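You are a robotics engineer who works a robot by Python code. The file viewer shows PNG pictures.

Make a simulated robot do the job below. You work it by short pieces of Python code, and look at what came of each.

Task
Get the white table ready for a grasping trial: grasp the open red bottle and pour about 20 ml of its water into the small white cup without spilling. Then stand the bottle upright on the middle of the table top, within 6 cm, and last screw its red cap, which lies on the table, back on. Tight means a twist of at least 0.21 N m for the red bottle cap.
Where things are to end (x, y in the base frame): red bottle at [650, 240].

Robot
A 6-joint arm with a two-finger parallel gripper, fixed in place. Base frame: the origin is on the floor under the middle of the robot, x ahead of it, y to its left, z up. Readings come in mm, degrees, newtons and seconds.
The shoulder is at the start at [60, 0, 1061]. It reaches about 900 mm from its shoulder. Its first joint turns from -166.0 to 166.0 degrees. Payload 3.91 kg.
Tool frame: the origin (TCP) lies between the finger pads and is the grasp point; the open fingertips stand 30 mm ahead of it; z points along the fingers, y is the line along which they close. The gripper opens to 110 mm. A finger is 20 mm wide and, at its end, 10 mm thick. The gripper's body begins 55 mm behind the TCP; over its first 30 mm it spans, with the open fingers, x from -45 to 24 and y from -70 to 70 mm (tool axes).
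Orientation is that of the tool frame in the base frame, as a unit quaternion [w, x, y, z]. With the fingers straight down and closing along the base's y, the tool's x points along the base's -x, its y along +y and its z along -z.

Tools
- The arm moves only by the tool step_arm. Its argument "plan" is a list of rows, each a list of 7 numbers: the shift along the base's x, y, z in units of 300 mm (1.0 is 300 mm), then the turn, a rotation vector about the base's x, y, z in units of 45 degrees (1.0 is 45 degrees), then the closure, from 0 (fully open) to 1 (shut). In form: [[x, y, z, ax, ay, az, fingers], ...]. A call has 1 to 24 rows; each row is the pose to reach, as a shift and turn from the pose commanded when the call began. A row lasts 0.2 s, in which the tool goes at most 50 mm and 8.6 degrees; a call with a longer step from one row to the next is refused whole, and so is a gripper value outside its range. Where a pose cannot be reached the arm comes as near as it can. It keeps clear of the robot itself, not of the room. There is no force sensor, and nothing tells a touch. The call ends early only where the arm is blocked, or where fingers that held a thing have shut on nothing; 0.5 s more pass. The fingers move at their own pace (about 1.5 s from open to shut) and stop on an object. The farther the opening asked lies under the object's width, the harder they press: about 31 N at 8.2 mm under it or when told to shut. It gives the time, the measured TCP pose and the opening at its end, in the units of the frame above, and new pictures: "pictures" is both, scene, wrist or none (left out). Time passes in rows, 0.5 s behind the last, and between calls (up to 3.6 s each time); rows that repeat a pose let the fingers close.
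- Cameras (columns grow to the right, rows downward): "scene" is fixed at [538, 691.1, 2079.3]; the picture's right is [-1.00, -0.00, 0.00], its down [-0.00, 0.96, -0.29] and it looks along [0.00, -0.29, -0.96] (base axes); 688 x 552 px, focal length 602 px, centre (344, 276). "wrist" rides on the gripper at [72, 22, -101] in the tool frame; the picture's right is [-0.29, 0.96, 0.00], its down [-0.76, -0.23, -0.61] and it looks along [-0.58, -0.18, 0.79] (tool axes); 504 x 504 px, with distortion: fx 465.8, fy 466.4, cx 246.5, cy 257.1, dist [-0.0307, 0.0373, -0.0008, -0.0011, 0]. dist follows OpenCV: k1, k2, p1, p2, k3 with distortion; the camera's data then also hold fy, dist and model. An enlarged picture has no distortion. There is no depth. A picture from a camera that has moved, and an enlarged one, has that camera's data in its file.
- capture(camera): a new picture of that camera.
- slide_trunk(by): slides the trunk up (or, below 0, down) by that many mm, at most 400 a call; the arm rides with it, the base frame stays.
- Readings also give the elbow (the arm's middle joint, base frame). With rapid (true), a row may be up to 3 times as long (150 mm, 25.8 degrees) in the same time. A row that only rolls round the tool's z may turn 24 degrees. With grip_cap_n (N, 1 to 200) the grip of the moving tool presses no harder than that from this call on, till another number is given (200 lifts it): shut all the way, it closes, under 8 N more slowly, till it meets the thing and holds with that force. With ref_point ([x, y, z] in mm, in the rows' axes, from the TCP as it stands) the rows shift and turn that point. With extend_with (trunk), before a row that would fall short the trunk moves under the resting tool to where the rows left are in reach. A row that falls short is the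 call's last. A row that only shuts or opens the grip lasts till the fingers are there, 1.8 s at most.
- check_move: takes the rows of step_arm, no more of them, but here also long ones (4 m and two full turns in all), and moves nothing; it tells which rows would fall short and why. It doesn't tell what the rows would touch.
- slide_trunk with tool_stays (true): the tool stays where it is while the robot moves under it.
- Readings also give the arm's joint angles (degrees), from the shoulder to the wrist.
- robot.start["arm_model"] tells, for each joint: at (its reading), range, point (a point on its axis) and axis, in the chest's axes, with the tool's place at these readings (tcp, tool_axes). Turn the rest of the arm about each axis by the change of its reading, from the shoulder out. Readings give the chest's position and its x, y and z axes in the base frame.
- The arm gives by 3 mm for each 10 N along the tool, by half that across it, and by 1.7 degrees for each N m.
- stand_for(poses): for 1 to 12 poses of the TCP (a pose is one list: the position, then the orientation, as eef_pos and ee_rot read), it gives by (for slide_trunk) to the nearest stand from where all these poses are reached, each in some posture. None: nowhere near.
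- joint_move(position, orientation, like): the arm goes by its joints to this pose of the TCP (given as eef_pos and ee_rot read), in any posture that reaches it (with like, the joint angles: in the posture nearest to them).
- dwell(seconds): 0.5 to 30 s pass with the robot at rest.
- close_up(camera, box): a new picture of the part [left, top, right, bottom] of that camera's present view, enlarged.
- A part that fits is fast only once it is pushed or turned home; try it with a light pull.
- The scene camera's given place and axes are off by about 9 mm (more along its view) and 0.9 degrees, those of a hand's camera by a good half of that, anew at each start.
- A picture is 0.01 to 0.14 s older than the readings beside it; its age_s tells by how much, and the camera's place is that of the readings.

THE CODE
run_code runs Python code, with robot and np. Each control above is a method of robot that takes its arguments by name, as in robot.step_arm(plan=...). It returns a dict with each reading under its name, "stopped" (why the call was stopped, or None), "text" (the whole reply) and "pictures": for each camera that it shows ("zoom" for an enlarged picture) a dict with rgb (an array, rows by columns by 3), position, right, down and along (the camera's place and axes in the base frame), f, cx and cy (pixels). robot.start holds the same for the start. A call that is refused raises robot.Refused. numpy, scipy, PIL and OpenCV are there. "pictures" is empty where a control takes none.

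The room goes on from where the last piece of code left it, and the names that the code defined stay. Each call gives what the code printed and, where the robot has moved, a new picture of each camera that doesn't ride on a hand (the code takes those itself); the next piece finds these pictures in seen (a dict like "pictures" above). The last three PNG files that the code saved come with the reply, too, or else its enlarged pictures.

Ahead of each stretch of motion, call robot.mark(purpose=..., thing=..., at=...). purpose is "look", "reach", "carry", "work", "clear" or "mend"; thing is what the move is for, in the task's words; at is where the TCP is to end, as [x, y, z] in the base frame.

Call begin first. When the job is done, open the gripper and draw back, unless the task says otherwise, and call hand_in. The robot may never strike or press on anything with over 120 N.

Request:
begin()

```text
The code runs in /workdir/runs/start0.
clock: 0.0
eef_pos: [82.3, 464.6, 1141.0]
ee_rot: [0.0, 0.0, 1.0, -0.002]
opening: 109.9
joint angles: [-87.4, 25.5, 0.0, 68.8, 0.0, 85.6, 87.4]
elbow: [66.6, 132.7, 1403.1]
trunk travel left (down, up): [-501.0, 89.0]
chest position: [-0.6, 1.9, 1061.4]
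chest axes: [[1.0, -0.0004, 0.0002], [0.0004, 1.0, -0.0014], [-0.0002, 0.0014, 1.0]]
at 0 s; pictures: scene
```

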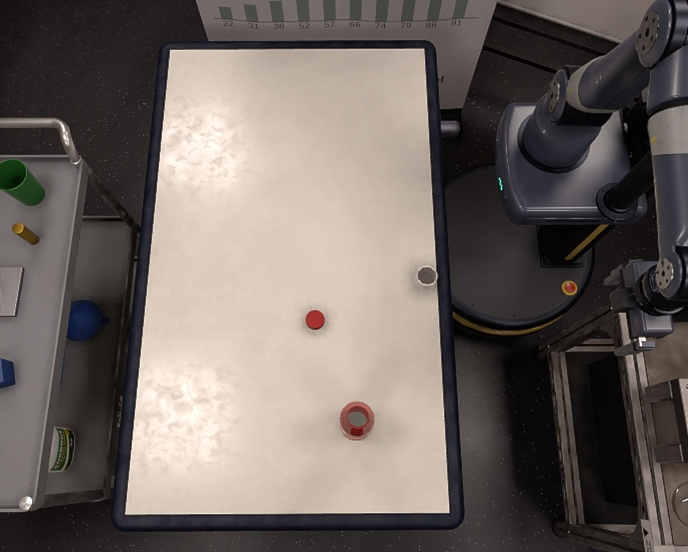

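```python
import numpy as np, json
from PIL import Image
s=robot.start
for k,v in s.items():
    if k!='pictures': print(k, v)
for k,v in s['pictures'].items():
    print(k,{a:b for a,b in v.items() if a!='rgb'})
r1=robot.close_up(camera='scene',box=[317,380,397,460])
r2=robot.close_up(camera='scene',box=[390,235,470,315])
r3=robot.close_up(camera='scene',box=[275,280,355,360])
print(r1['text']); print({a:b for a,b in r1['pictures']['zoom'].items() if a!='rgb'})
```

```text
stopped None
text clock: 0.0
eef_pos: [82.3, 464.6, 1141.0]
ee_rot: [0.0, 0.0, 1.0, -0.002]
opening: 109.9
joint angles: [-87.4, 25.5, 0.0, 68.8, 0.0, 85.6, 87.4]
elbow: [66.6, 132.7, 1403.1]
trunk travel left (down, up): [-501.0, 89.0]
chest position: [-0.6, 1.9, 1061.4]
chest axes: [[1.0, -0.0004, 0.0002], [0.0004, 1.0, -0.0014], [-0.0002, 0.0014, 1.0]]
clock 0.0
eef_pos [82.3, 464.6, 1141.0]
ee_rot [0.0, 0.0, 1.0, -0.002]
opening 109.9
joint angles [-87.4, 25.5, 0.0, 68.8, 0.0, 85.6, 87.4]
elbow [66.6, 132.7, 1403.1]
trunk travel left (down, up) [-501.0, 89.0]
chest position [-0.6, 1.9, 1061.4]
chest axes [[1.0, -0.0004, 0.0002], [0.0004, 1.0, -0.0014], [-0.0002, 0.0014, 1.0]]
arm_model {'at': [-87.37, 25.54, 0.0, 68.85, 0.0, 85.59, 87.39], 'range': [[-164.0, 164.0], [-84.0, 118.0], [0.0, 0.0], [2.0, 152.0], [-164.0, 164.0], [-115.0, 115.0], [-172.0, 172.0]], 'point': [[60.2, -1.3, -165.5], [60.3, -1.5, 0.1], [62.4, 45.4, 98.7], [66.3, 127.7, 341.7], [71.1, 232.5, 303.7], [81.6, 460.1, 286.6], [81.6, 460.3, 216.6]], 'axis': [[-0.0002, 0.0014, -1.0], [-0.9989, 0.046, 0.0003], [0.0, 0.0, 0.0], [-0.9989, 0.046, 0.0003], [0.0458, 0.9961, -0.075], [-0.9989, 0.0459, 0.0003], [-0.0002, 0.0019, -1.0]], 'slides': [False, False, False, False, False, False, False], 'tcp': [81.5, 460.5, 81.6], 'tool_axes': [[-1.0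, 0.0004, 0.0002], [0.0004, 1.0, 0.0019], [-0.0002, 0.0019, -1.0]]}
scene {'position': array([ 538. ,  691.1, 2079.3]), 'right': array([-1.    , -0.0017,  0.    ]), 'down': array([-0.0016,  0.9576, -0.2881]), 'along': array([ 5.000e-04, -2.881e-01, -9.576e-01]), 'f': 601.7, 'cx': 344.0, 'cy': 276.0, 'age_s': 0.022}
wrist {'position': array([   9.3,  486.5, 1243.4]), 'right': array([ 0.2922,  0.9563, -0.0012]), 'down': array([ 0.7594, -0.2313,  0.6081]), 'along': array([ 0.5813, -0.1787, -0.7938]), 'f': 465.8, 'cx': 246.5, 'cy': 257.1, 'fy': 466.4, 'dist': array([-0.0307,  0.0373, -0.0008, -0.0011,  0.    ]), 'model': 'radial', 'age_s': 0.029}
6.90 times; it has an f, cx and cy of its own
{'position': array([ 538. ,  691.1, 2079.3]), 'right': array([-1.    , -0.0017,  0.    ]), 'down': array([-0.0016,  0.9576, -0.2881]), 'along': array([ 5.000e-04, -2.881e-01, -9.576e-01]), 'f': 4151.8, 'cx': 254.3, 'cy': -717.6, 'age_s': 0.022}
at 0 s; pictures: 002_zoom.png, 003_zoom.png, 004_zoom.png
```

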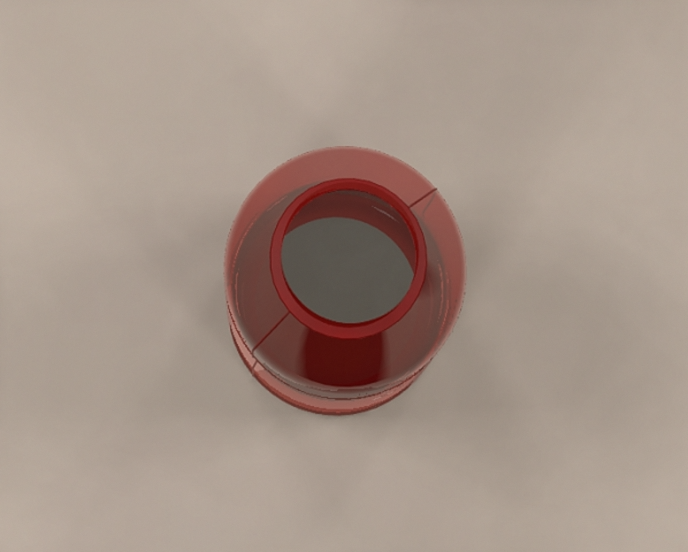

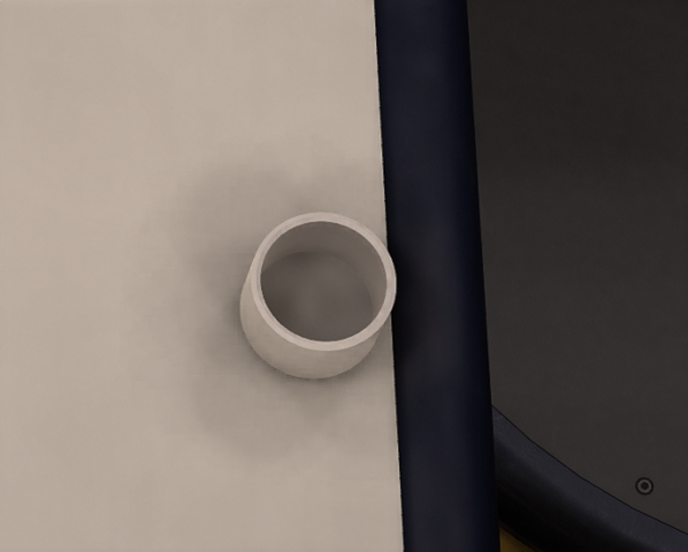

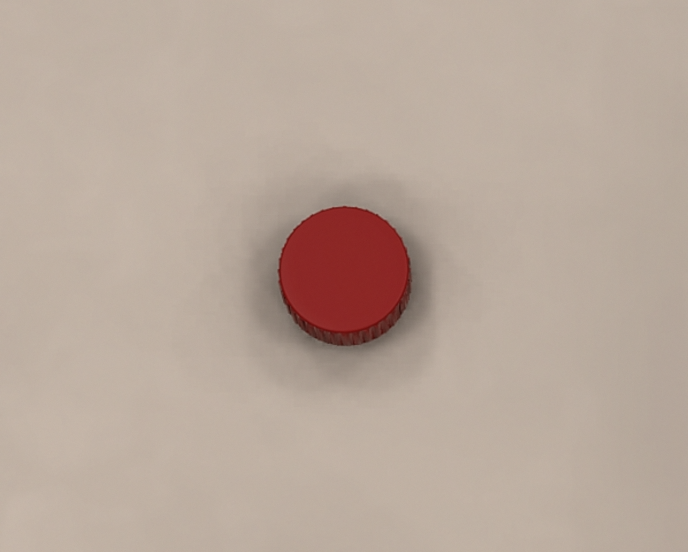

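```python
Z1=r1['pictures']['zoom'];Z2=r2['pictures']['zoom'];Z3=r3['pictures']['zoom']
W0=s['pictures']['wrist'];S0=s['pictures']['scene']
Image.fromarray(W0['rgb']).resize((1008,1008),Image.LANCZOS).save('w0.png')
Image.fromarray(S0['rgb']).resize((1376,1104),Image.LANCZOS).save('s0.png')
```

```text
at 0 s; pictures: w0.png, s0.png
```

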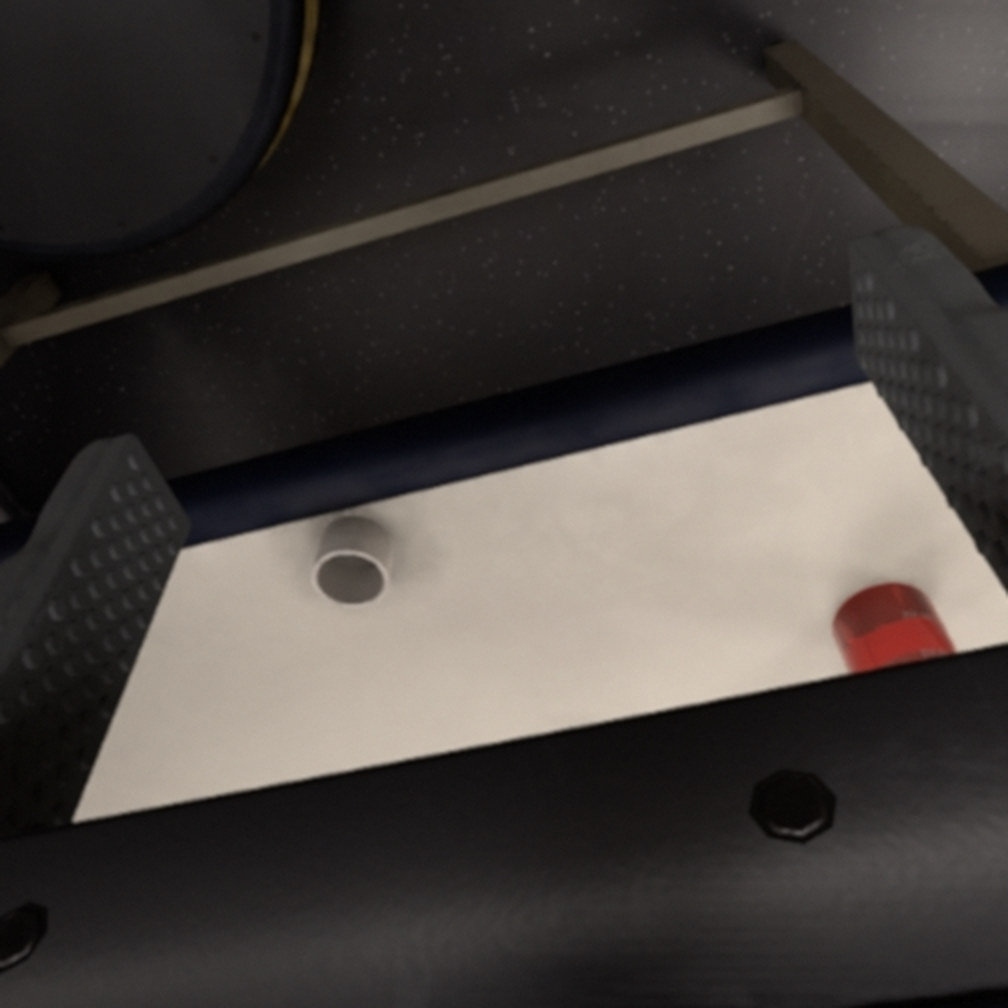

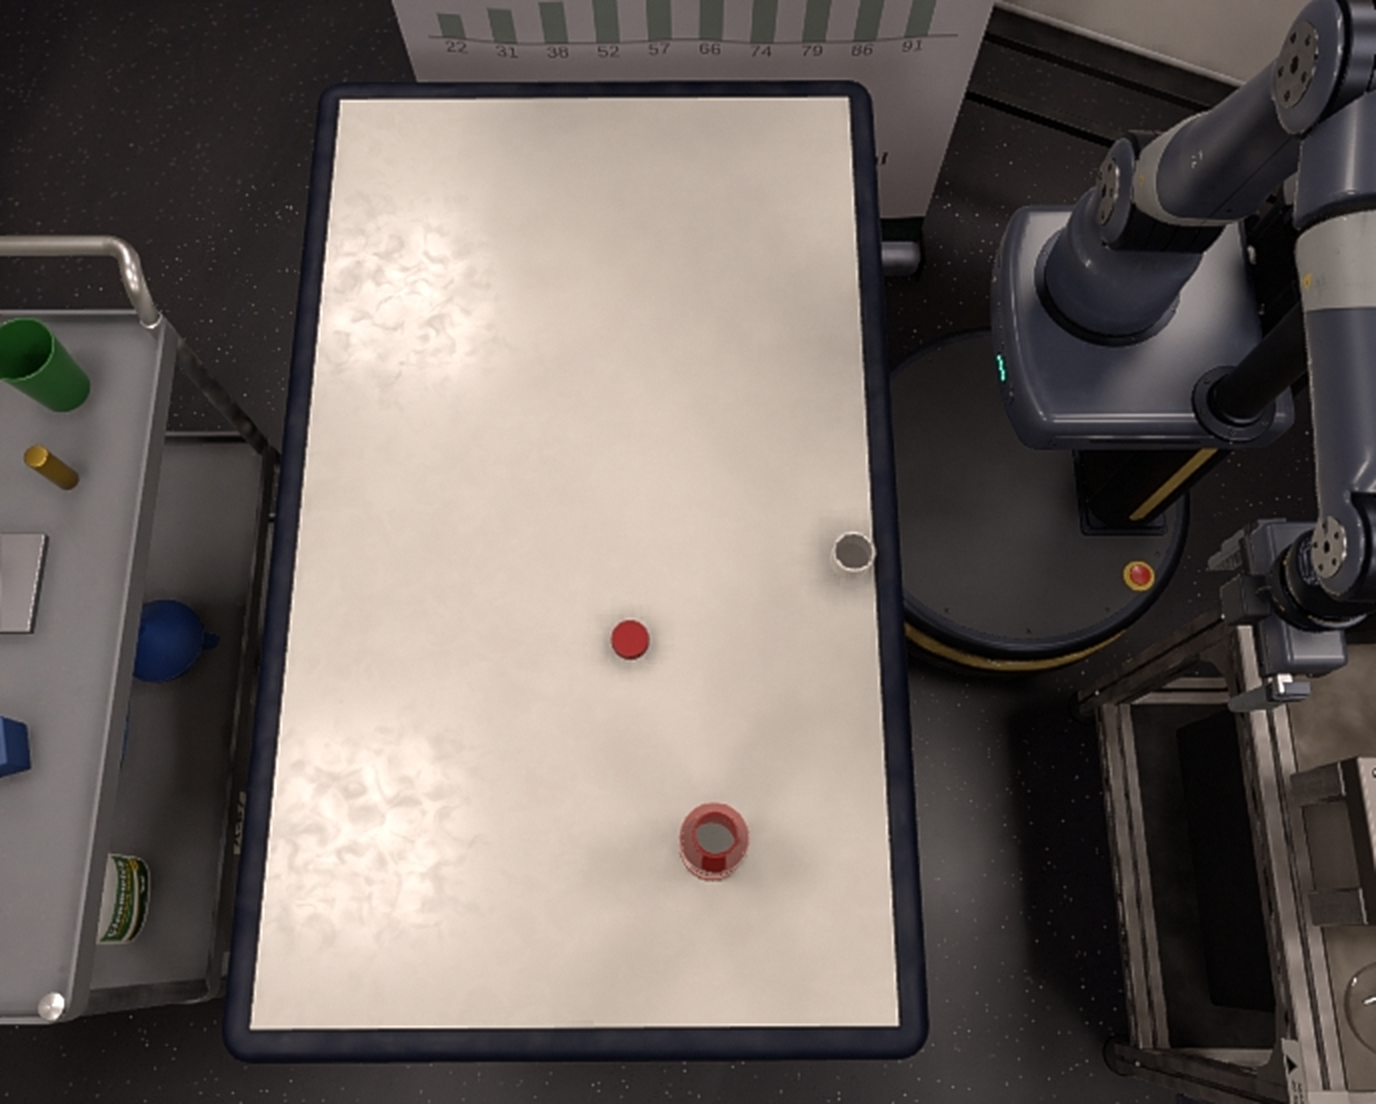

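```python
import cv2
from scipy.spatial.transform import Rotation as Rot
def ray(c,u,v):
    if 'dist' in c and c.get('dist') is not None:
        K=np.array([[c['f'],0,c['cx']],[0,c.get('fy',c['f']),c['cy']],[0,0,1]])
        x,y=cv2.undistortPoints(np.array([[[u,v]]],float),K,np.array(c['dist'],float))[0,0]
    else:
        x,y=(u-c['cx'])/c['f'],(v-c['cy'])/c.get('fy',c['f'])
    d=x*np.array(c['right'])+y*np.array(c['down'])+np.array(c['along'])
    return np.array(c['position'],float),d/np.linalg.norm(d)
def proj(c,P):
    P=np.atleast_2d(P)-c['position']
    X=np.stack([P@c['right'],P@c['down'],P@c['along']],1)
    if c.get('dist') is not None:
        K=np.array([[c['f'],0,c['cx']],[0,c.get('fy',c['f']),c['cy']],[0,0,1]])
        return cv2.projectPoints(X.reshape(-1,1,3),np.zeros(3),np.zeros(3),K,np.array(c['dist'],float))[0][:,0]
    return np.stack([c['cx']+c['f']*X[:,0]/X[:,2],c['cy']+c.get('fy',c['f'])*X[:,1]/X[:,2]],1)
def atz(c,u,v,z):
    o,d=ray(c,u,v);return o+d*(z-o[2])/d[2]
def tri(rays):
    A=np.zeros((3,3));b=np.zeros(3)
    for o,d in rays:
        M=np.eye(3)-np.outer(d,d);A+=M;b+=M@o
    p=np.linalg.solve(A,b)
    return p,[np.linalg.norm(np.cross(p-o,d)) for o,d in rays]
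np.set_printoptions(precision=2,suppress=True)
print('cup rim',tri([ray(Z2,324,281),ray(W0,351/2,577/2)]))
WZ1=robot.close_up(camera='wrist',box=[130,235,220,325])['pictures']['zoom']
WZ2=robot.close_up(camera='wrist',box=[400,260,490,350])['pictures']['zoom']
for z in (700,750,800):
    print(z,[atz(S0,u/2,v/2,z) for u,v in [(339,99),(849,98),(898,1026),(250,1028)]])
```

```text
cup rim (array([352.78, 296.92, 802.71]), [np.float64(8.873895460021476), np.float64(8.873895460021528)])
700 [array([1010.87, -361.6 ,  700.  ]), array([ 322.42, -364.36,  700.  ]), array([313.11, 805.44, 700.  ]), array([1006.33,  808.61,  700.  ])]
750 [array([ 993.72, -323.44,  750.  ]), array([ 330.23, -326.1 ,  750.  ]), array([321.26, 801.29, 750.  ]), array([989.35, 804.35, 750.  ])]
800 [array([ 976.58, -285.27,  800.  ]), array([ 338.05, -287.84,  800.  ]), array([329.41, 797.15, 800.  ]), array([972.37, 800.09, 800.  ])]
at 0 s; pictures: 005_zoom.png, 006_zoom.png
```

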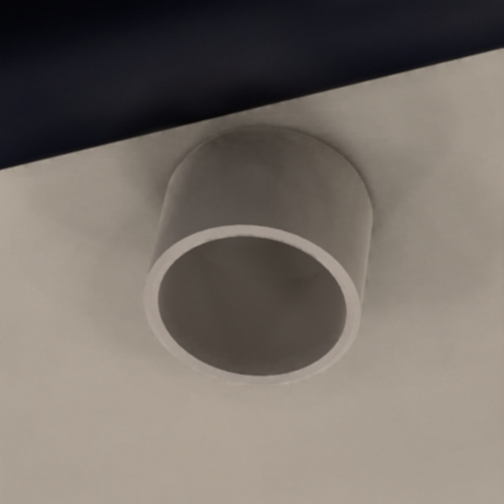

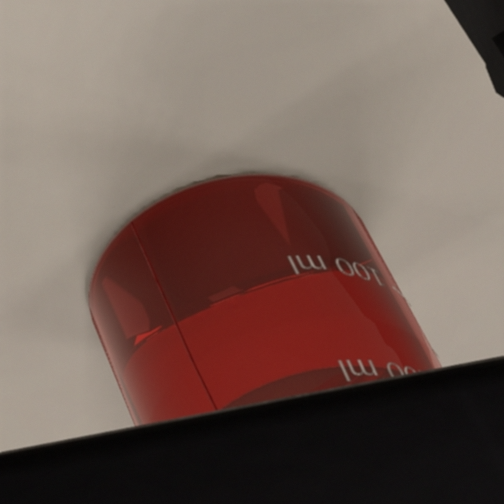

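```python
cz=[]
for (u,v) in [(169.5,49.5),(424.5,49),(449,513),(125,514)]:
    b=[int(u-30),int(v-30),int(u+30),int(v+30)]
    cz.append(robot.close_up(camera='scene',box=b)['pictures']['zoom'])
im=np.vstack([np.hstack([cz[0]['rgb'],cz[1]['rgb']]),np.hstack([cz[3]['rgb'],cz[2]['rgb']])])
Image.fromarray(im).save('corners.png')
G=robot.close_up(camera='scene',box=[568,250,688,370])['pictures']['zoom']
Image.fromarray(G['rgb']).resize((1376,1104),Image.LANCZOS).save('g.png')
ZB=robot.close_up(camera='scene',box=[335,398,379,442])['pictures']['zoom']
Image.fromarray(ZB['rgb']).resize((1376,1104),Image.LANCZOS).save('zb.png')
for c in cz+[G,ZB]: print(c['f'],c['cx'],c['cy'])
```

```text
5535.7 1954.0 2364.4
5535.7 -392.0 2364.4
5535.7 -622.0 -1904.4
5535.7 2358.8 -1913.6
2767.8 -894.4 119.6
7548.7 180.9 -1530.5
at 0 s; pictures: corners.png, g.png, zb.png
```

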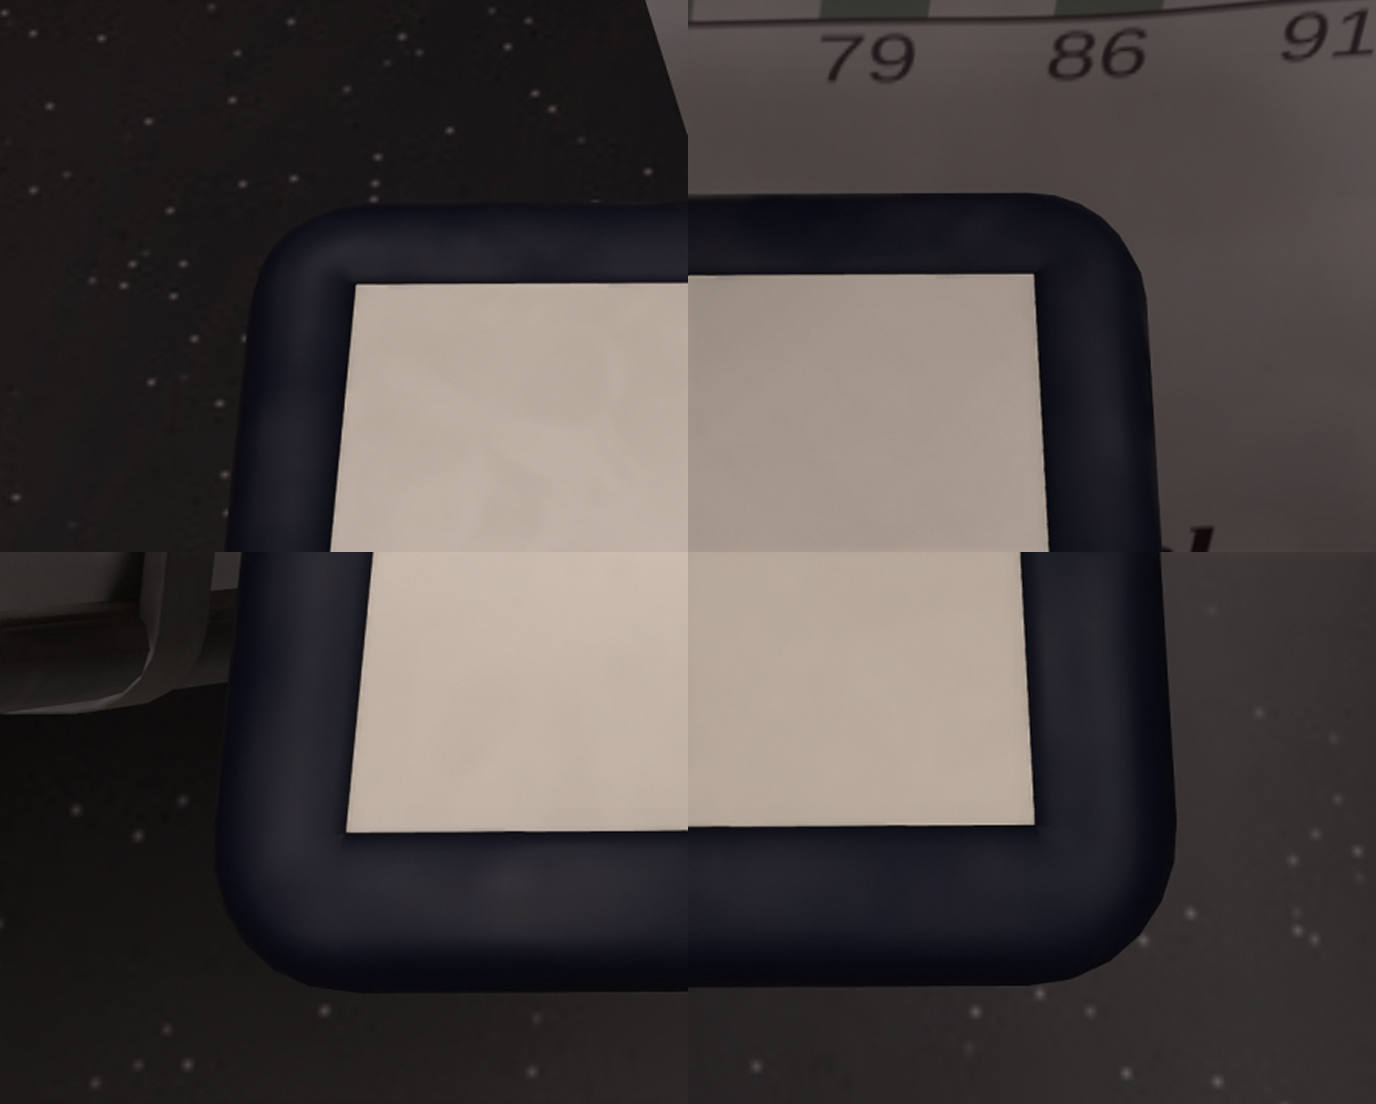

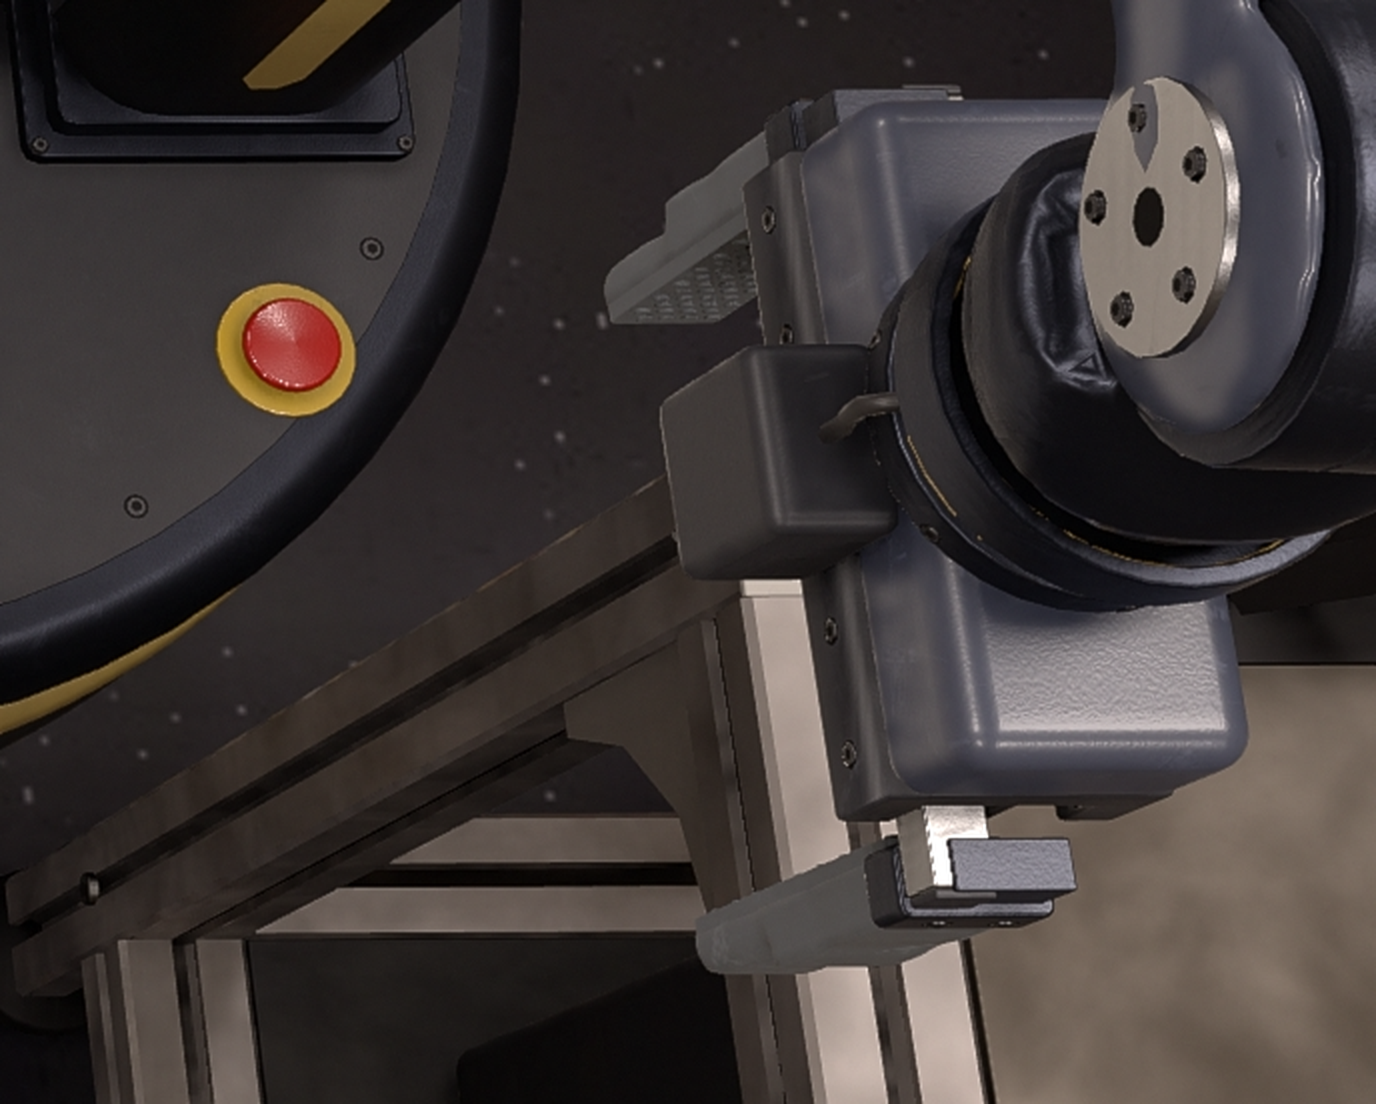

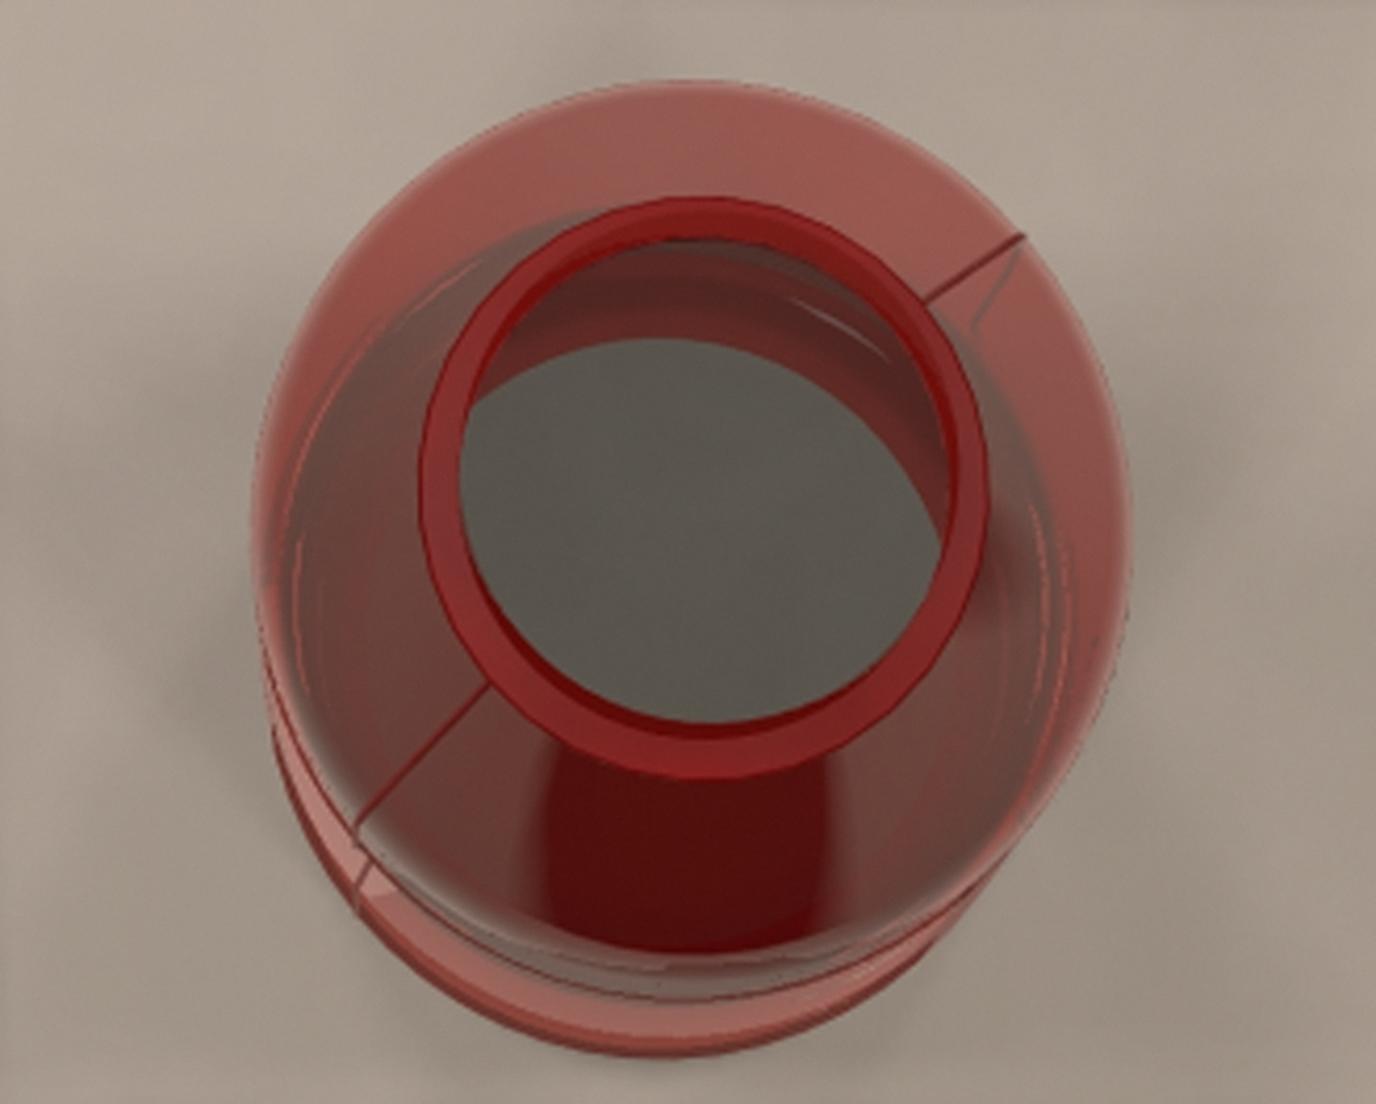

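```python
from scipy.optimize import least_squares
def q2R(q): return Rot.from_quat([q[1],q[2],q[3],q[0]]).as_matrix()
def R2q(R):
    q=Rot.from_matrix(R).as_quat();return [float(q[3]),float(q[0]),float(q[1]),float(q[2])]
def corr(c,P,kind):
    # correction in the camera's own axes
    A=np.stack([c['right'],c['down'],c['along']],1)
    U,_,Vt=np.linalg.svd(A);A=U@Vt
    k=kind
    dp=np.array([P[k+'x'],P[k+'y'],P[k+'z']]);dr=np.radians([P[k+'a'],P[k+'b'],P[k+'c']])
    B=A@Rot.from_rotvec(dr).as_matrix()
    d={a:b for a,b in c.items() if a!='rgb'}
    d.update(position=np.array(c['position'])+A@dp,right=B[:,0],down=B[:,1],along=B[:,2]);return d
PRI={}
for k,sp,sr in (('s',7,0.6),('w',3.5,0.35)):
    for a in 'xyz':PRI[k+a]=(0,sp*(1.5 if a=='z' else 1))
    for a in 'abc':PRI[k+a]=(0,sr)
PRI.update(tz=(760,50),tw=(330,50),tl=(560,50),tx=(650,3),ty=(240,3),tyaw=(0,1),
 cupx=(355,50),cupy=(300,50),cupr=(22,20),cupri=(19,20),cuph=(40,30),
 bx=(510,50),by=(625,50),br=(33,20),bH=(170,100),nr=(19,20),nri=(17,20),bS=(140,100),
 capx=(600,50),capy=(395,50),capr=(21,20),caph=(15,20))
def rays(c,pts):
    pts=np.array(pts,float).reshape(-1,2)
    if c.get('dist') is not None:
        K=np.array([[c['f'],0,c['cx']],[0,c.get('fy',c['f']),c['cy']],[0,0,1]])
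        xy=cv2.undistortPoints(pts.reshape(-1,1,2),K,np.array(c['dist'],float))[:,0]
    else: xy=(pts-[c['cx'],c['cy']])/[c['f'],c.get('fy',c['f'])]
    d=xy[:,:1]*c['right']+xy[:,1:]*c['down']+c['along']
    return np.array(c['position']),d/np.linalg.norm(d,axis=1)[:,None]
def circ_res(c,pts,x,y,z,r):
    o,d=rays(c,pts);p=o+d*((z-o[2])/d[:,2])[:,None]
    v=p[:,:2]-[x,y];n=np.linalg.norm(v,axis=1);u=v/n[:,None]
    t=np.stack([-u[:,1],u[:,0],0*n],1);m=np.cross(d,t);m/=np.linalg.norm(m,axis=1)[:,None]
    return (n-r)*np.abs((m[:,:2]*u).sum(1))
CIRC={'cup_out':lambda P:(P['cupx'],P['cupy'],P['tz']+P['cuph'],P['cupr']),
'cup_in':lambda P:(P['cupx'],P['cupy'],P['tz']+P['cuph'],P['cupri']),
'cup_base':lambda P:(P['cupx'],P['cupy'],P['tz'],P['cupr']),
'b_base':lambda P:(P['bx'],P['by'],P['tz'],P['br']),
'b_sh':lambda P:(P['bx'],P['by'],P['tz']+P['bS'],P['br']),
'n_out':lambda P:(P['bx'],P['by'],P['tz']+P['bH'],P['nr']),
'n_in':lambda P:(P['bx'],P['by'],P['tz']+P['bH'],P['nri']),
'cap_top':lambda P:(P['capx'],P['capy'],P['tz']+P['caph'],P['capr']),
'cap_base':lambda P:(P['capx'],P['capy'],P['tz'],P['capr'])}
OBS=[(Z2,'s','cup_out',[(324,212),(396,284),(326,350),(252,280)],.3),
(Z2,'s','cup_in',[(324,221),(387,283),(326,341),(261,280)],.3),
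(Z2,'s','cup_base',[(240,312),(315,379),(265,360)],.4),
(WZ1,'w','cup_out',[(245,225),(144,300),(361,312),(258,386)],.3),
(WZ1,'w','cup_in',[(247,236),(158,300),(346,312),(258,375)],.3),
(WZ1,'w','cup_base',[(262,126),(200,143),(345,165)],.4),
(WZ2,'w','b_base',[(255,175),(131,221),(90,285),(335,195),(190,187)],.4),
(ZB,'s','n_out',[(352,98),(494.5,245),(352,389.5),(209,242)],.2),
(ZB,'s','n_in',[(352,119),(474,245),(352,370),(230,242)],.2),
(ZB,'s','b_sh',[(345,40),(126,262),(565,255),(512,117)],.4),
(ZB,'s','b_base',[(330,528),(179,457),(440,500)],.5),
(Z3,'s','cap_top',[(345,207),(279,270),(411,270),(345,333)],.3),
(Z3,'s','cap_base',[(346,346)],.3)]
CORN=[(cz[0],(356,284.5),(1,-1)),(cz[1],(1034-688,274),(-1,-1)),(cz[2],(1034-688,824.5-552),(-1,1)),(cz[3],(346.5,832-552),(1,1))]
T0=(np.array(s['eef_pos']),q2R(s['ee_rot']))
EDGE=[(WZ1,'w',[(0,169),(503,47)],-1,.5),(W0,'w',[(432,191.5),(95,273.5)],-1,1)]
PTS=[(G,'s',(664/2-4,322/2),T0[0]+T0[1]@[0,-55,30],3)]
PTS=[]
EXTRA=[]
def resid(x,keys):
    P=dict(zip(keys,x));R=[np.array([(P[k]-PRI[k][0])/PRI[k][1] for k in keys])]
    for c,k,n,pts,sg in OBS: R.append(circ_res(corr(c,P,k),pts,*CIRC[n](P))/sg)
    Rz=Rot.from_euler('z',P['tyaw'],degrees=True).as_matrix();C=np.array([P['tx'],P['ty'],P['tz']])
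    for c,uv,(a,b) in CORN:
        R.append((proj(corr(c,P,'s'),C+Rz@[a*P['tw'],b*P['tl'],0])[0]-uv)/2.0)
    for c,k,pts,a,sg in EDGE:
        o,d=rays(corr(c,P,k),pts);p=o+d*((P['tz']-o[2])/d[:,2])[:,None]
        l=(p-C)@Rz
        R.append(((l[:,0]-a*P['tw']) if abs(a)==1 else (l[:,1]-a/2*P['tl']))/sg)
    for c,k,uv,X,sg in PTS:
        o,d=rays(corr(c,P,k),uv);R.append(np.cross(X-o,d[0])/sg)
    for f in EXTRA:R.append(np.atleast_1d(f(P)))
    return np.concatenate(R)
def fit(P0=None):
    keys=list(PRI);x0=[(P0 or {}).get(k,PRI[k][0]) for k in keys]
    r=least_squares(resid,x0,args=(keys,));sd=np.sqrt(np.diag(np.linalg.inv(r.jac.T@r.jac)))
    print('chi2',2*r.cost,len(r.fun)-len(keys));print(', '.join(f'{k}={v:.2f}±{e:.2f}' for k,v,e in zip(keys,r.x,sd)))
    return dict(zip(keys,r.x))
P=fit()
for X in ([10,-55,30],[-10,-55,30],[10,55,30],[-10,55,30],[-10,65,30]):
    print(X,2*proj(corr(G,P,'s'),T0[0]+T0[1]@X),2*proj(corr(W0,P,'w'),T0[0]+T0[1]@X))
```

```text
chi2 42.26556353440995 59
sx=3.94±3.38, sy=6.15±3.35, sz=-10.57±7.22, sa=0.67±0.09, sb=0.14±0.11, sc=0.45±0.27, wx=3.96±2.80, wy=1.85±3.39, wz=5.46±4.22, wa=0.06±0.27, wb=0.56±0.24, wc=-0.36±0.23, tz=784.98±5.72, tw=327.19±2.18, tl=556.86±3.70, tx=647.85±2.71, ty=236.53±2.56, tyaw=-0.08±0.28, cupx=347.71±2.52, cupy=302.56±2.58, cupr=23.04±0.18, cupri=20.11±0.17, cuph=33.78±0.51, bx=508.90±2.75, by=619.05±3.10, br=32.48±0.45, bH=194.03±9.09, nr=20.43±0.24, nri=17.52±0.21, bS=156.45±10.14, capx=595.08±2.54, capy=395.64±2.48, capr=20.71±0.21, caph=18.15±1.84
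[10, -55, 30] [[707.32 304.76]] [[117.11 409.42]]
[-10, -55, 30] [[598.84 305.43]] [[176.64 505.06]]
[10, 55, 30] [[793.5  896.26]] [[812.03 217.49]]
[-10, 55, 30] [[681.45 896.98]] [[822.84 340.72]]
[-10, 65, 30] [[689.23 952.69]] [[889.28 323.85]]
at 0 s; pictures: none, as the robot has not moved
```

```python
AM=s['arm_model'];CH=np.array(s['chest position']);CA=np.array(s['chest axes']).T
def fk(q,pts=False):
    R=np.eye(3);t=np.zeros(3);out=[]
    for i in range(7):
        p=np.array(AM['point'][i]);out.append(CH+CA@(R@p+t))
        a=np.array(AM['axis'][i])
        if np.linalg.norm(a)<.5: continue
        Ri=Rot.from_rotvec(a/np.linalg.norm(a)*np.radians(q[i]-AM['at'][i])).as_matrix()
        t=t+R@(p-Ri@p);R=R@Ri
    pos=CH+CA@(R@np.array(AM['tcp'])+t);RR=CA@R@np.array(AM['tool_axes']).T
    return (pos,RR,out) if pts else (pos,RR)
def ik(p,R,q0):
    def f(x):
        q=np.insert(x,2,0);pp,RR=fk(q)
        return np.r_[pp-p,300*Rot.from_matrix(RR@R.T).as_rotvec()]
    r=least_squares(f,np.delete(np.array(q0,float),2));return np.insert(r.x,2,0),np.linalg.norm(r.fun)
RD=np.diag([-1.,1,-1])
def Rz(a):return Rot.from_euler('z',a,degrees=True).as_matrix()
def Ry(a):return Rot.from_euler('y',a,degrees=True).as_matrix()
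def Rtool(az,phi): return Rz(az)@Ry(-(90-phi))@RD
def Rtilt(d,th): return Rz(d)@Ry(th)@Rz(-d)
def uv(a):return np.array([np.cos(np.radians(a)),np.sin(np.radians(a)),0])
tz=P['tz'];cup=np.array([P['cupx'],P['cupy'],tz])
for azg,azp,d in [(60,90,90),(60,75,120),(60,90,135),(60,80,110)]:
    print('---',azg,azp,d)
    q=np.array(s['joint angles']);g=np.array([P['bx'],P['by'],tz+85]);Rg=Rtool(azg,35)
    seq=[('pre',g-150*Rg[:,2],Rg),('g',g,Rg)]
    for th in (0,30,60,75,85,90):
        Rb=Rtilt(d,th);lip=cup-8*uv(d)+[0,0,max(60,190*np.cos(np.radians(th))+30)]
        seq.append((th,lip-Rb@(17.5*uv(d)+[0,0,105]),Rb@Rtool(azp,35)))
    seq.append(('place',np.array([650,240,tz+85]),Rtool(35,35)))
    seq.append(('cap',np.array([595,396,tz+33]),Rtool(100,90)))
    seq.append(('screw',np.array([650,240,tz+215]),Rtool(185,90)))
    for n,p,R in seq:
        q,e=ik(p,R,q);print(n,p,q,round(e,1),'wrist',fk(q,True)[2][5])
```

```text
--- 60 90 90
pre [447.46 512.64 956.01] [-50.4   48.4    0.    84.88 -45.23 -11.13  39.12] 0.0 wrist [ 363.48  367.23 1073.61]
g [508.9  619.05 869.98] [-52.36  72.15   0.    52.17 -98.42  -6.34  94.05] 0.0 wrist [424.96 473.65 987.61]
0 [347.71 277.06 899.98] [-20.71  43.66   0.   117.82 -83.15 -50.52  22.64] 0.0 wrist [ 347.67  109.13 1017.56]
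30 [347.71 226.9  897.34] [ -25.93   32.4     0.    115.99 -129.91  -29.71   72.1 ] 0.0 wrist [ 347.71  140.3  1083.15]
60 [347.71 194.87 872.63] [ -36.44   36.71    0.    109.01 -186.63  -37.45  131.78] 0.0 wrist [ 347.71  212.85 1076.84]
75 [347.71 188.6  853.88] [ -41.93   43.79    0.    103.4  -199.96  -48.25  147.27] 0.0 wrist [ 347.7   258.83 1046.47]
85 [347.71 188.43 853.26] [ -45.29   47.88    0.     98.82 -204.5   -58.09  152.9 ] 0.0 wrist [ 347.69  291.04 1030.73]
90 [347.71 189.56 862.48] [ -46.84   48.86    0.     96.45 -205.86  -64.19  154.36] 0.0 wrist [ 347.69  307.24 1030.33]
place [650.   240.   869.98] [ -17.6    59.13    0.     83.95 -401.21  -21.86  388.89] 0.0 wrist [512.43 143.71 987.57]
cap [595.   396.   817.98] [ -36.51   80.4     0.     26.98 -360.     72.63  296.48] 0.0 wrist [ 594.87  396.03 1022.98]
screw [650.   240.   999.98] [ -22.12   61.25    0.     33.55 -360.     85.2   197.1 ] 0.0 wrist [ 649.87  239.92 1204.98]
--- 60 75 120
pre [447.46 512.64 956.01] [-50.4   48.4    0.    84.88 -45.23 -11.13  39.12] 0.0 wrist [ 363.48  367.23 1073.61]
g [508.9  619.05 869.98] [-52.36  72.15   0.    52.17 -98.42  -6.34  94.05] 0.0 wrist [424.96 473.65 987.61]
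0 [360.46 280.47 899.98] [-24.65  42.63   0.   122.27 -60.65 -46.38  16.09] 0.0 wrist [ 316.95  118.28 1017.56]
30 [385.54 237.04 897.34] [-29.63  34.1    0.   123.1  -43.85 -18.41  -9.16] 0.0 wrist [ 304.65  139.54 1058.52]
60 [401.55 209.3  872.63] [ -40.61   39.35    0.    121.99   51.    -23.51 -108.42] 0.0 wrist [ 277.38  186.8  1034.19]
75 [404.69 203.87 853.88] [ -47.14   46.83    0.    119.56   65.32  -37.78 -122.38] 0.0 wrist [260.34 216.34 998.91]
85 [404.77 203.72 853.26] [ -51.44   50.46    0.    117.44   73.23  -46.67 -130.22] 0.0 wrist [248.47 236.92 981.68]
90 [404.21 204.69 862.48] [ -53.51   50.69    0.    116.61   77.5   -50.83 -135.13] 0.0 wrist [242.52 247.24 981.1 ]
place [650.   240.   869.98] [ -17.6    59.12    0.     83.93  138.73   21.83 -151.04] 0.0 wrist [512.46 143.79 987.67]
cap [595.   396.   817.98] [ -36.5    80.43    0.     26.9   180.    -72.68 -243.53] 0.0 wrist [ 594.99  396.09 1022.98]
screw [650.   240.   999.98] [ -22.12   61.28    0.     33.48  180.    -85.24 -342.92] 0.0 wrist [ 650.    239.95 1204.98]
--- 60 90 135
pre [447.46 512.64 956.01] [-50.4   48.4    0.    84.88 -45.23 -11.13  39.12] 0.0 wrist [ 363.48  367.23 1073.61]
g [508.9  619.05 869.98] [-52.36  72.15   0.    52.17 -98.42  -6.34  94.05] 0.0 wrist [424.96 473.65 987.61]
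0 [365.74 284.52 899.98] [-20.82  44.62   0.   114.27 -85.18 -50.22  25.99] 0.0 wrist [ 365.7   116.6  1017.56]
30 [401.21 249.06 897.34] [-24.86  36.6    0.   116.52 -81.05 -23.97  11.4 ] 0.0 wrist [ 348.33  133.95 1058.52]
60 [423.85 226.41 872.63] [ -34.55   40.22    0.    118.92 -161.06   17.64   84.6 ] 0.0 wrist [ 309.85  172.53 1034.27]
75 [428.29 221.98 853.88] [ -40.98   46.96    0.    118.76 -138.73   33.31   61.92] 0.0 wrist [285.73 196.62 999.  ]
85 [428.41 221.86 853.26] [ -45.53   50.35    0.    118.16 -129.79   43.2    53.38] 0.0 wrist [268.92 213.42 981.78]
90 [427.61 222.65 862.48] [ -47.81   50.47    0.    118.08 -125.24   47.38   48.67] 0.0 wrist [260.49 221.84 981.2 ]
place [650.   240.   869.98] [-17.6   59.13   0.    83.95 -41.21 -21.86  28.89] 0.0 wrist [512.43 143.71 987.57]
cap [595.   396.   817.98] [ -36.5    80.43    0.     26.9  -180.    -72.68  116.47] 0.0 wrist [ 594.99  396.09 1022.98]
screw [650.   240.   999.98] [ -22.12   61.28    0.     33.48 -180.    -85.24   17.08] 0.0 wrist [ 650.    239.95 1204.98]
--- 60 80 110
pre [447.46 512.64 956.01] [-50.4   48.4    0.    84.88 -45.23 -11.13  39.12] 0.0 wrist [ 363.48  367.23 1073.61]
g [508.9  619.05 869.98] [-52.36  72.15   0.    52.17 -98.42  -6.34  94.05] 0.0 wrist [424.96 473.65 987.61]
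0 [356.43 278.59 899.98] [-22.89  42.91   0.   120.96 -68.74 -47.58  18.43] 0.0 wrist [ 327.23  113.23 1017.56]
30 [373.59 231.46 897.34] [-28.39  32.25   0.   121.02 -85.35 -15.39  30.26] 0.0 wrist [ 317.62  139.65 1071.88]
60 [384.54 201.37 872.63] [-40.25  36.17   0.   118.16 -72.21  16.78  15.21] 0.0 wrist [ 295.64  200.01 1057.35]
75 [386.68 195.48 853.88] [-46.97  43.2    0.   114.8  -75.91  32.13  19.84] 0.0 wrist [ 281.77  238.11 1024.76]
85 [386.74 195.31 853.26] [-51.24  46.88   0.   111.85 -73.32  42.58  17.51] 0.0 wrist [ 272.08  264.75 1008.36]
90 [386.36 196.37 862.48] [-53.26  47.36   0.   110.42 -71.03  48.14  14.7 ] 0.0 wrist [ 267.2   278.13 1007.88]
place [650.   240.   869.98] [-17.6   59.13   0.    83.95 -41.21 -21.86  28.89] 0.0 wrist [512.43 143.71 987.57]
cap [595.   396.   817.98] [ -36.5    80.43    0.     26.9  -180.    -72.68  116.47] 0.0 wrist [ 594.99  396.09 1022.98]
screw [650.   240.   999.98] [ -22.12   61.28    0.     33.48 -180.    -85.24   17.08] 0.0 wrist [ 650.    239.95 1204.98]
at 0 s; pictures: none, as the robot has not moved
```

```python
from scipy.spatial.transform import Slerp
CMD=[np.array(s['eef_pos'],float),q2R(s['ee_rot'])];LAST=s
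def rows(path):
    return [[*map(float,(np.array(p)-CMD[0])/300),*map(float,np.degrees(Rot.from_matrix(R@CMD[1].T).as_rotvec())/45),float(g)] for p,R,g in path]
def steps(path):
    pp,RR=CMD;o=[]
    for p,R,g in path:
        o.append((np.linalg.norm(p-pp),np.degrees(Rot.from_matrix(R@RR.T).magnitude())));pp,RR=p,R
    return np.array(o)
def sim(path,q=None,every=1):
    q=np.array(LAST['joint angles']) if q is None else q
    for i,(p,R,g) in enumerate(path):
        q,e=ik(p,R,q)
        if i%every==0 or i==len(path)-1: print(i,p,q,round(e,1))
    return q
LOG=[]
def go(path,plan=None,**kw):
    global LAST
    r=robot.step_arm(plan=plan or rows(path),**kw);LAST=r
    CMD[0],CMD[1]=np.array(path[-1][0],float),path[-1][1]
    LOG.append((CMD[0].copy(),CMD[1].copy(),r))
    print('t',r['clock'],'stopped',r['stopped'],'pos',r['eef_pos'],'err',np.array(r['eef_pos'])-CMD[0],'rot err',np.degrees(Rot.from_matrix(q2R(r['ee_rot'])@CMD[1].T).as_rotvec()),'open',r['opening'],'q',r['joint angles'])
    return r
def ease(n,a=.3):
    t=np.linspace(0,1,n*20+1);v=np.clip(np.minimum(t,1-t)/a,0,1);v=np.sin(v*np.pi/2);c=np.cumsum(v);c/=c[-1];return c[20::20]
g=np.array([P['bx'],P['by'],tz+85]);AZG=80;Rg=Rtool(AZG,35);pre=g-160*Rg[:,2]
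Wrel={k:T0[1].T@W0[k] for k in('right','down','along')};Wp=T0[1].T@(W0['position']-T0[0]);print(Wp,Wrel)
def wcam(p,R):
    d={a:b for a,b in W0.items() if a!='rgb'};d.update(position=p+R@Wp,**{k:R@v for k,v in Wrel.items()});return d
for f in (0,.2,.3,.4,.5,.6,.8,1):
    p=T0[0]+(pre-T0[0])*f;h=f**2;R=Rtool(AZG*h,90-55*f)
    c=wcam(p,R);print(f,p,proj(c,np.array([cup+[0,0,34],[595,396,tz+18],[509,619,tz],[509,619,tz+195]])).round().tolist())
path=[(T0[0]+(pre-T0[0])*f,Rtool(AZG*f**2,90-55*f),0) for f in np.linspace(0,1,11)]+[(pre+(g-pre)*f,Rg,0) for f in (.5,1)]
q=sim(path)
```

```text
[  73.     21.49 -102.49] {'right': array([-0.29,  0.96, -0.  ]), 'down': array([-0.76, -0.23, -0.61]), 'along': array([-0.58, -0.18,  0.79])}
0 [  82.3  464.6 1141. ] [[183.0, 292.0], [302.0, 388.0], [446.0, 308.0], [510.0, 440.0]]
0.2 [ 163.07  469.68 1105.15] [[114.0, 196.0], [255.0, 304.0], [414.0, 219.0], [474.0, 359.0]]
0.3 [ 203.45  472.21 1087.22] [[60.0, 140.0], [218.0, 266.0], [390.0, 180.0], [447.0, 329.0]]
0.4 [ 243.84  474.75 1069.3 ] [[-14.0, 69.0], [173.0, 227.0], [362.0, 143.0], [416.0, 305.0]]
0.5 [ 284.22  477.29 1051.37] [[-131.0, -41.0], [116.0, 186.0], [331.0, 107.0], [383.0, 286.0]]
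0.6 [ 324.6   479.83 1033.45] [[-420.0, -320.0], [46.0, 140.0], [299.0, 70.0], [351.0, 272.0]]
0.8 [405.37 484.9  997.6 ] [[21155735445.0, 27329699618.0], [-188.0, -7.0], [240.0, -8.0], [302.0, 260.0]]
1 [486.14 489.98 961.75] [[78.0, 1077.0], [-3098.0, -2182.0], [209.0, -76.0], [294.0, 271.0]]
0 [  82.3  464.6 1141. ] [-87.23  25.94   0.    68.53  -0.    85.54  87.21] 0.0
1 [ 122.68  467.14 1123.07] [-84.71  27.09   0.    70.17  -5.52  82.2   84.61] 0.0
2 [ 163.07  469.68 1105.15] [-82.18  28.35   0.    71.99 -11.05  77.76  81.12] 0.0
3 [ 203.45  472.21 1087.22] [-79.53  29.55   0.    74.26 -16.55  71.79  76.9 ] 0.0
4 [ 243.84  474.75 1069.3 ] [-76.59  30.59   0.    77.14 -21.98  63.9   72.07] 0.0
5 [ 284.22  477.29 1051.37] [-73.06  31.55   0.    80.58 -27.23  53.76  66.6 ] 0.0
6 [ 324.6   479.83 1033.45] [-68.59  32.69   0.    84.22 -31.96  41.17  60.07] 0.0
7 [ 364.99  482.36 1015.52] [-62.81  34.53   0.    87.27 -34.35  26.2   50.37] 0.0
8 [405.37 484.9  997.6 ] [-55.56  37.84   0.    88.32 -16.98  10.37  19.84] 0.0
9 [445.76 487.44 979.67] [ -47.28   43.38    0.     85.43 -102.73  -13.59   91.47] 0.0
10 [486.14 489.98 961.75] [-39.24  51.74   0.    76.43 -97.22 -32.64  72.22] 0.0
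11 [497.52 554.51 915.86] [-43.59  62.73   0.    63.24 -99.02 -29.51  77.39] 0.0
12 [508.9  619.05 869.98] [ -47.2    75.09    0.     45.48 -107.96  -27.82   89.82] 0.0
at 0 s; pictures: none, as the robot has not moved
```

```python
def way(f):
    az=np.interp(f,[0,.3,.55,.8,1],[0,12,50,77,AZG]);ph=np.interp(f,[0,.3,.55,.8,1],[90,84,72,52,35])
    return (T0[0]+(pre-T0[0])*f,Rtool(az,ph),0)
p,R,_=way(.33);c=wcam(p,R);print(proj(c,np.array([cup+[0,0,34],[595,396,tz+18],[509,619,tz],[509,619,tz+195]])).round().tolist())
seg1=[way(.33*f) for f in ease(6)]
seg2=[way(.33+.67*f) for f in ease(18,.2)]
print(steps(seg1+seg2).max(0));q=sim(seg1+seg2,every=2)
print(robot.check_move(plan=rows(seg1+seg2))['text'])
```

```text
[[40.0, 158.0], [179.0, 317.0], [362.0, 253.0], [409.0, 406.0]]
[31.13  6.94]
0 [  94.47  465.36 1135.6 ] [-86.01  26.29   0.    68.97  -0.6   84.69  84.83] 0.0
2 [ 149.64  468.83 1111.11] [-80.53  28.29   0.    70.44  -3.25  80.37  74.35] 0.0
4 [ 204.49  472.28 1086.77] [-75.22  30.84   0.    71.11  -5.63  75.31  64.11] 0.0
6 [ 219.53  473.22 1080.09] [-74.03  31.13   0.    72.01  -6.87  72.54  57.77] 0.0
8 [ 245.87  474.88 1068.4 ] [-71.65  31.52   0.    73.86  -8.27  66.81  46.4 ] 0.0
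10 [ 280.94  477.08 1052.83] [-67.76  32.1    0.    76.45  -7.95  58.04  29.98] 0.0
12 [ 316.12  479.29 1037.22] [-63.17  32.97   0.    79.07  -4.66  48.03  12.53] 0.0
14 [ 351.29  481.5  1021.6 ] [-58.07  34.37   0.    81.83   3.45  36.64  -6.77] 0.0
16 [ 386.47  483.71 1005.99] [-52.13  37.42   0.    82.49  22.88  29.43 -36.79] 0.0
18 [421.65 485.92 990.37] [-46.74  41.82   0.    81.32  46.92  27.71 -67.59] 0.0
20 [456.69 488.13 974.82] [-42.53  46.8    0.    79.42  68.74  28.62 -92.01] 0.0
22 [482.55 489.75 963.34] [ -39.65   51.1     0.     76.87   81.34   32.03 -106.14] 0.0
23 [486.14 489.98 961.75] [ -39.26   51.73    0.     76.43   82.77   32.62 -107.75] 0.0
every row is in reach
at 0 s; pictures: scene
```

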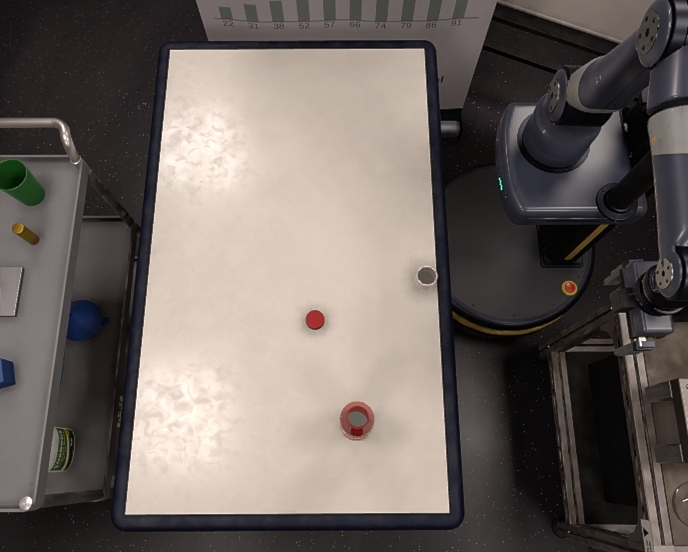

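```python
robot.mark(purpose='reach',thing='red bottle',at=[float(v) for v in g])
rA=go(seg1,pictures='wrist');WA=rA['pictures']['wrist']
def zoom(cam,c,X,half):
    u,v=proj(corr(c,P,cam[0]),np.array(X,float))[0]
    W,H=(688,552) if cam=='scene' else (504,504)
    hw=half*W/H
    u=min(max(u,hw),W-hw);v=min(max(v,half),H-half)
    return robot.close_up(camera=cam,box=[int(round(u-hw)),int(round(v-half)),int(round(u+hw)),int(round(v+half))])['pictures']['zoom']
A1=zoom('wrist',WA,cup+[0,0,17],45);A2=zoom('wrist',WA,[P['capx'],P['capy'],tz+9],42);A3=zoom('wrist',WA,[P['bx'],P['by'],tz+40],75)
def save(name,*cs,k=1):
    im=Image.fromarray(np.hstack([c['rgb'] if isinstance(c,dict) else c for c in cs]))
    im.resize((int(im.width*k),int(im.height*k)),Image.LANCZOS).save(name)
save('wa.png',WA,k=2);save('a12.png',A1,A2);save('a3.png',A3,k=2)
```

```text
t 2.3 stopped None pos [213.6, 472.0, 1081.3] err [-1.97 -0.97 -0.55] rot err [ 0.2  -0.07  0.05] open 109.9 q [-74.5, 30.3, 0.0, 72.6, -6.6, 72.8, 59.7]
at 2 s; pictures: scene, wa.png, a12.png, a3.png
```

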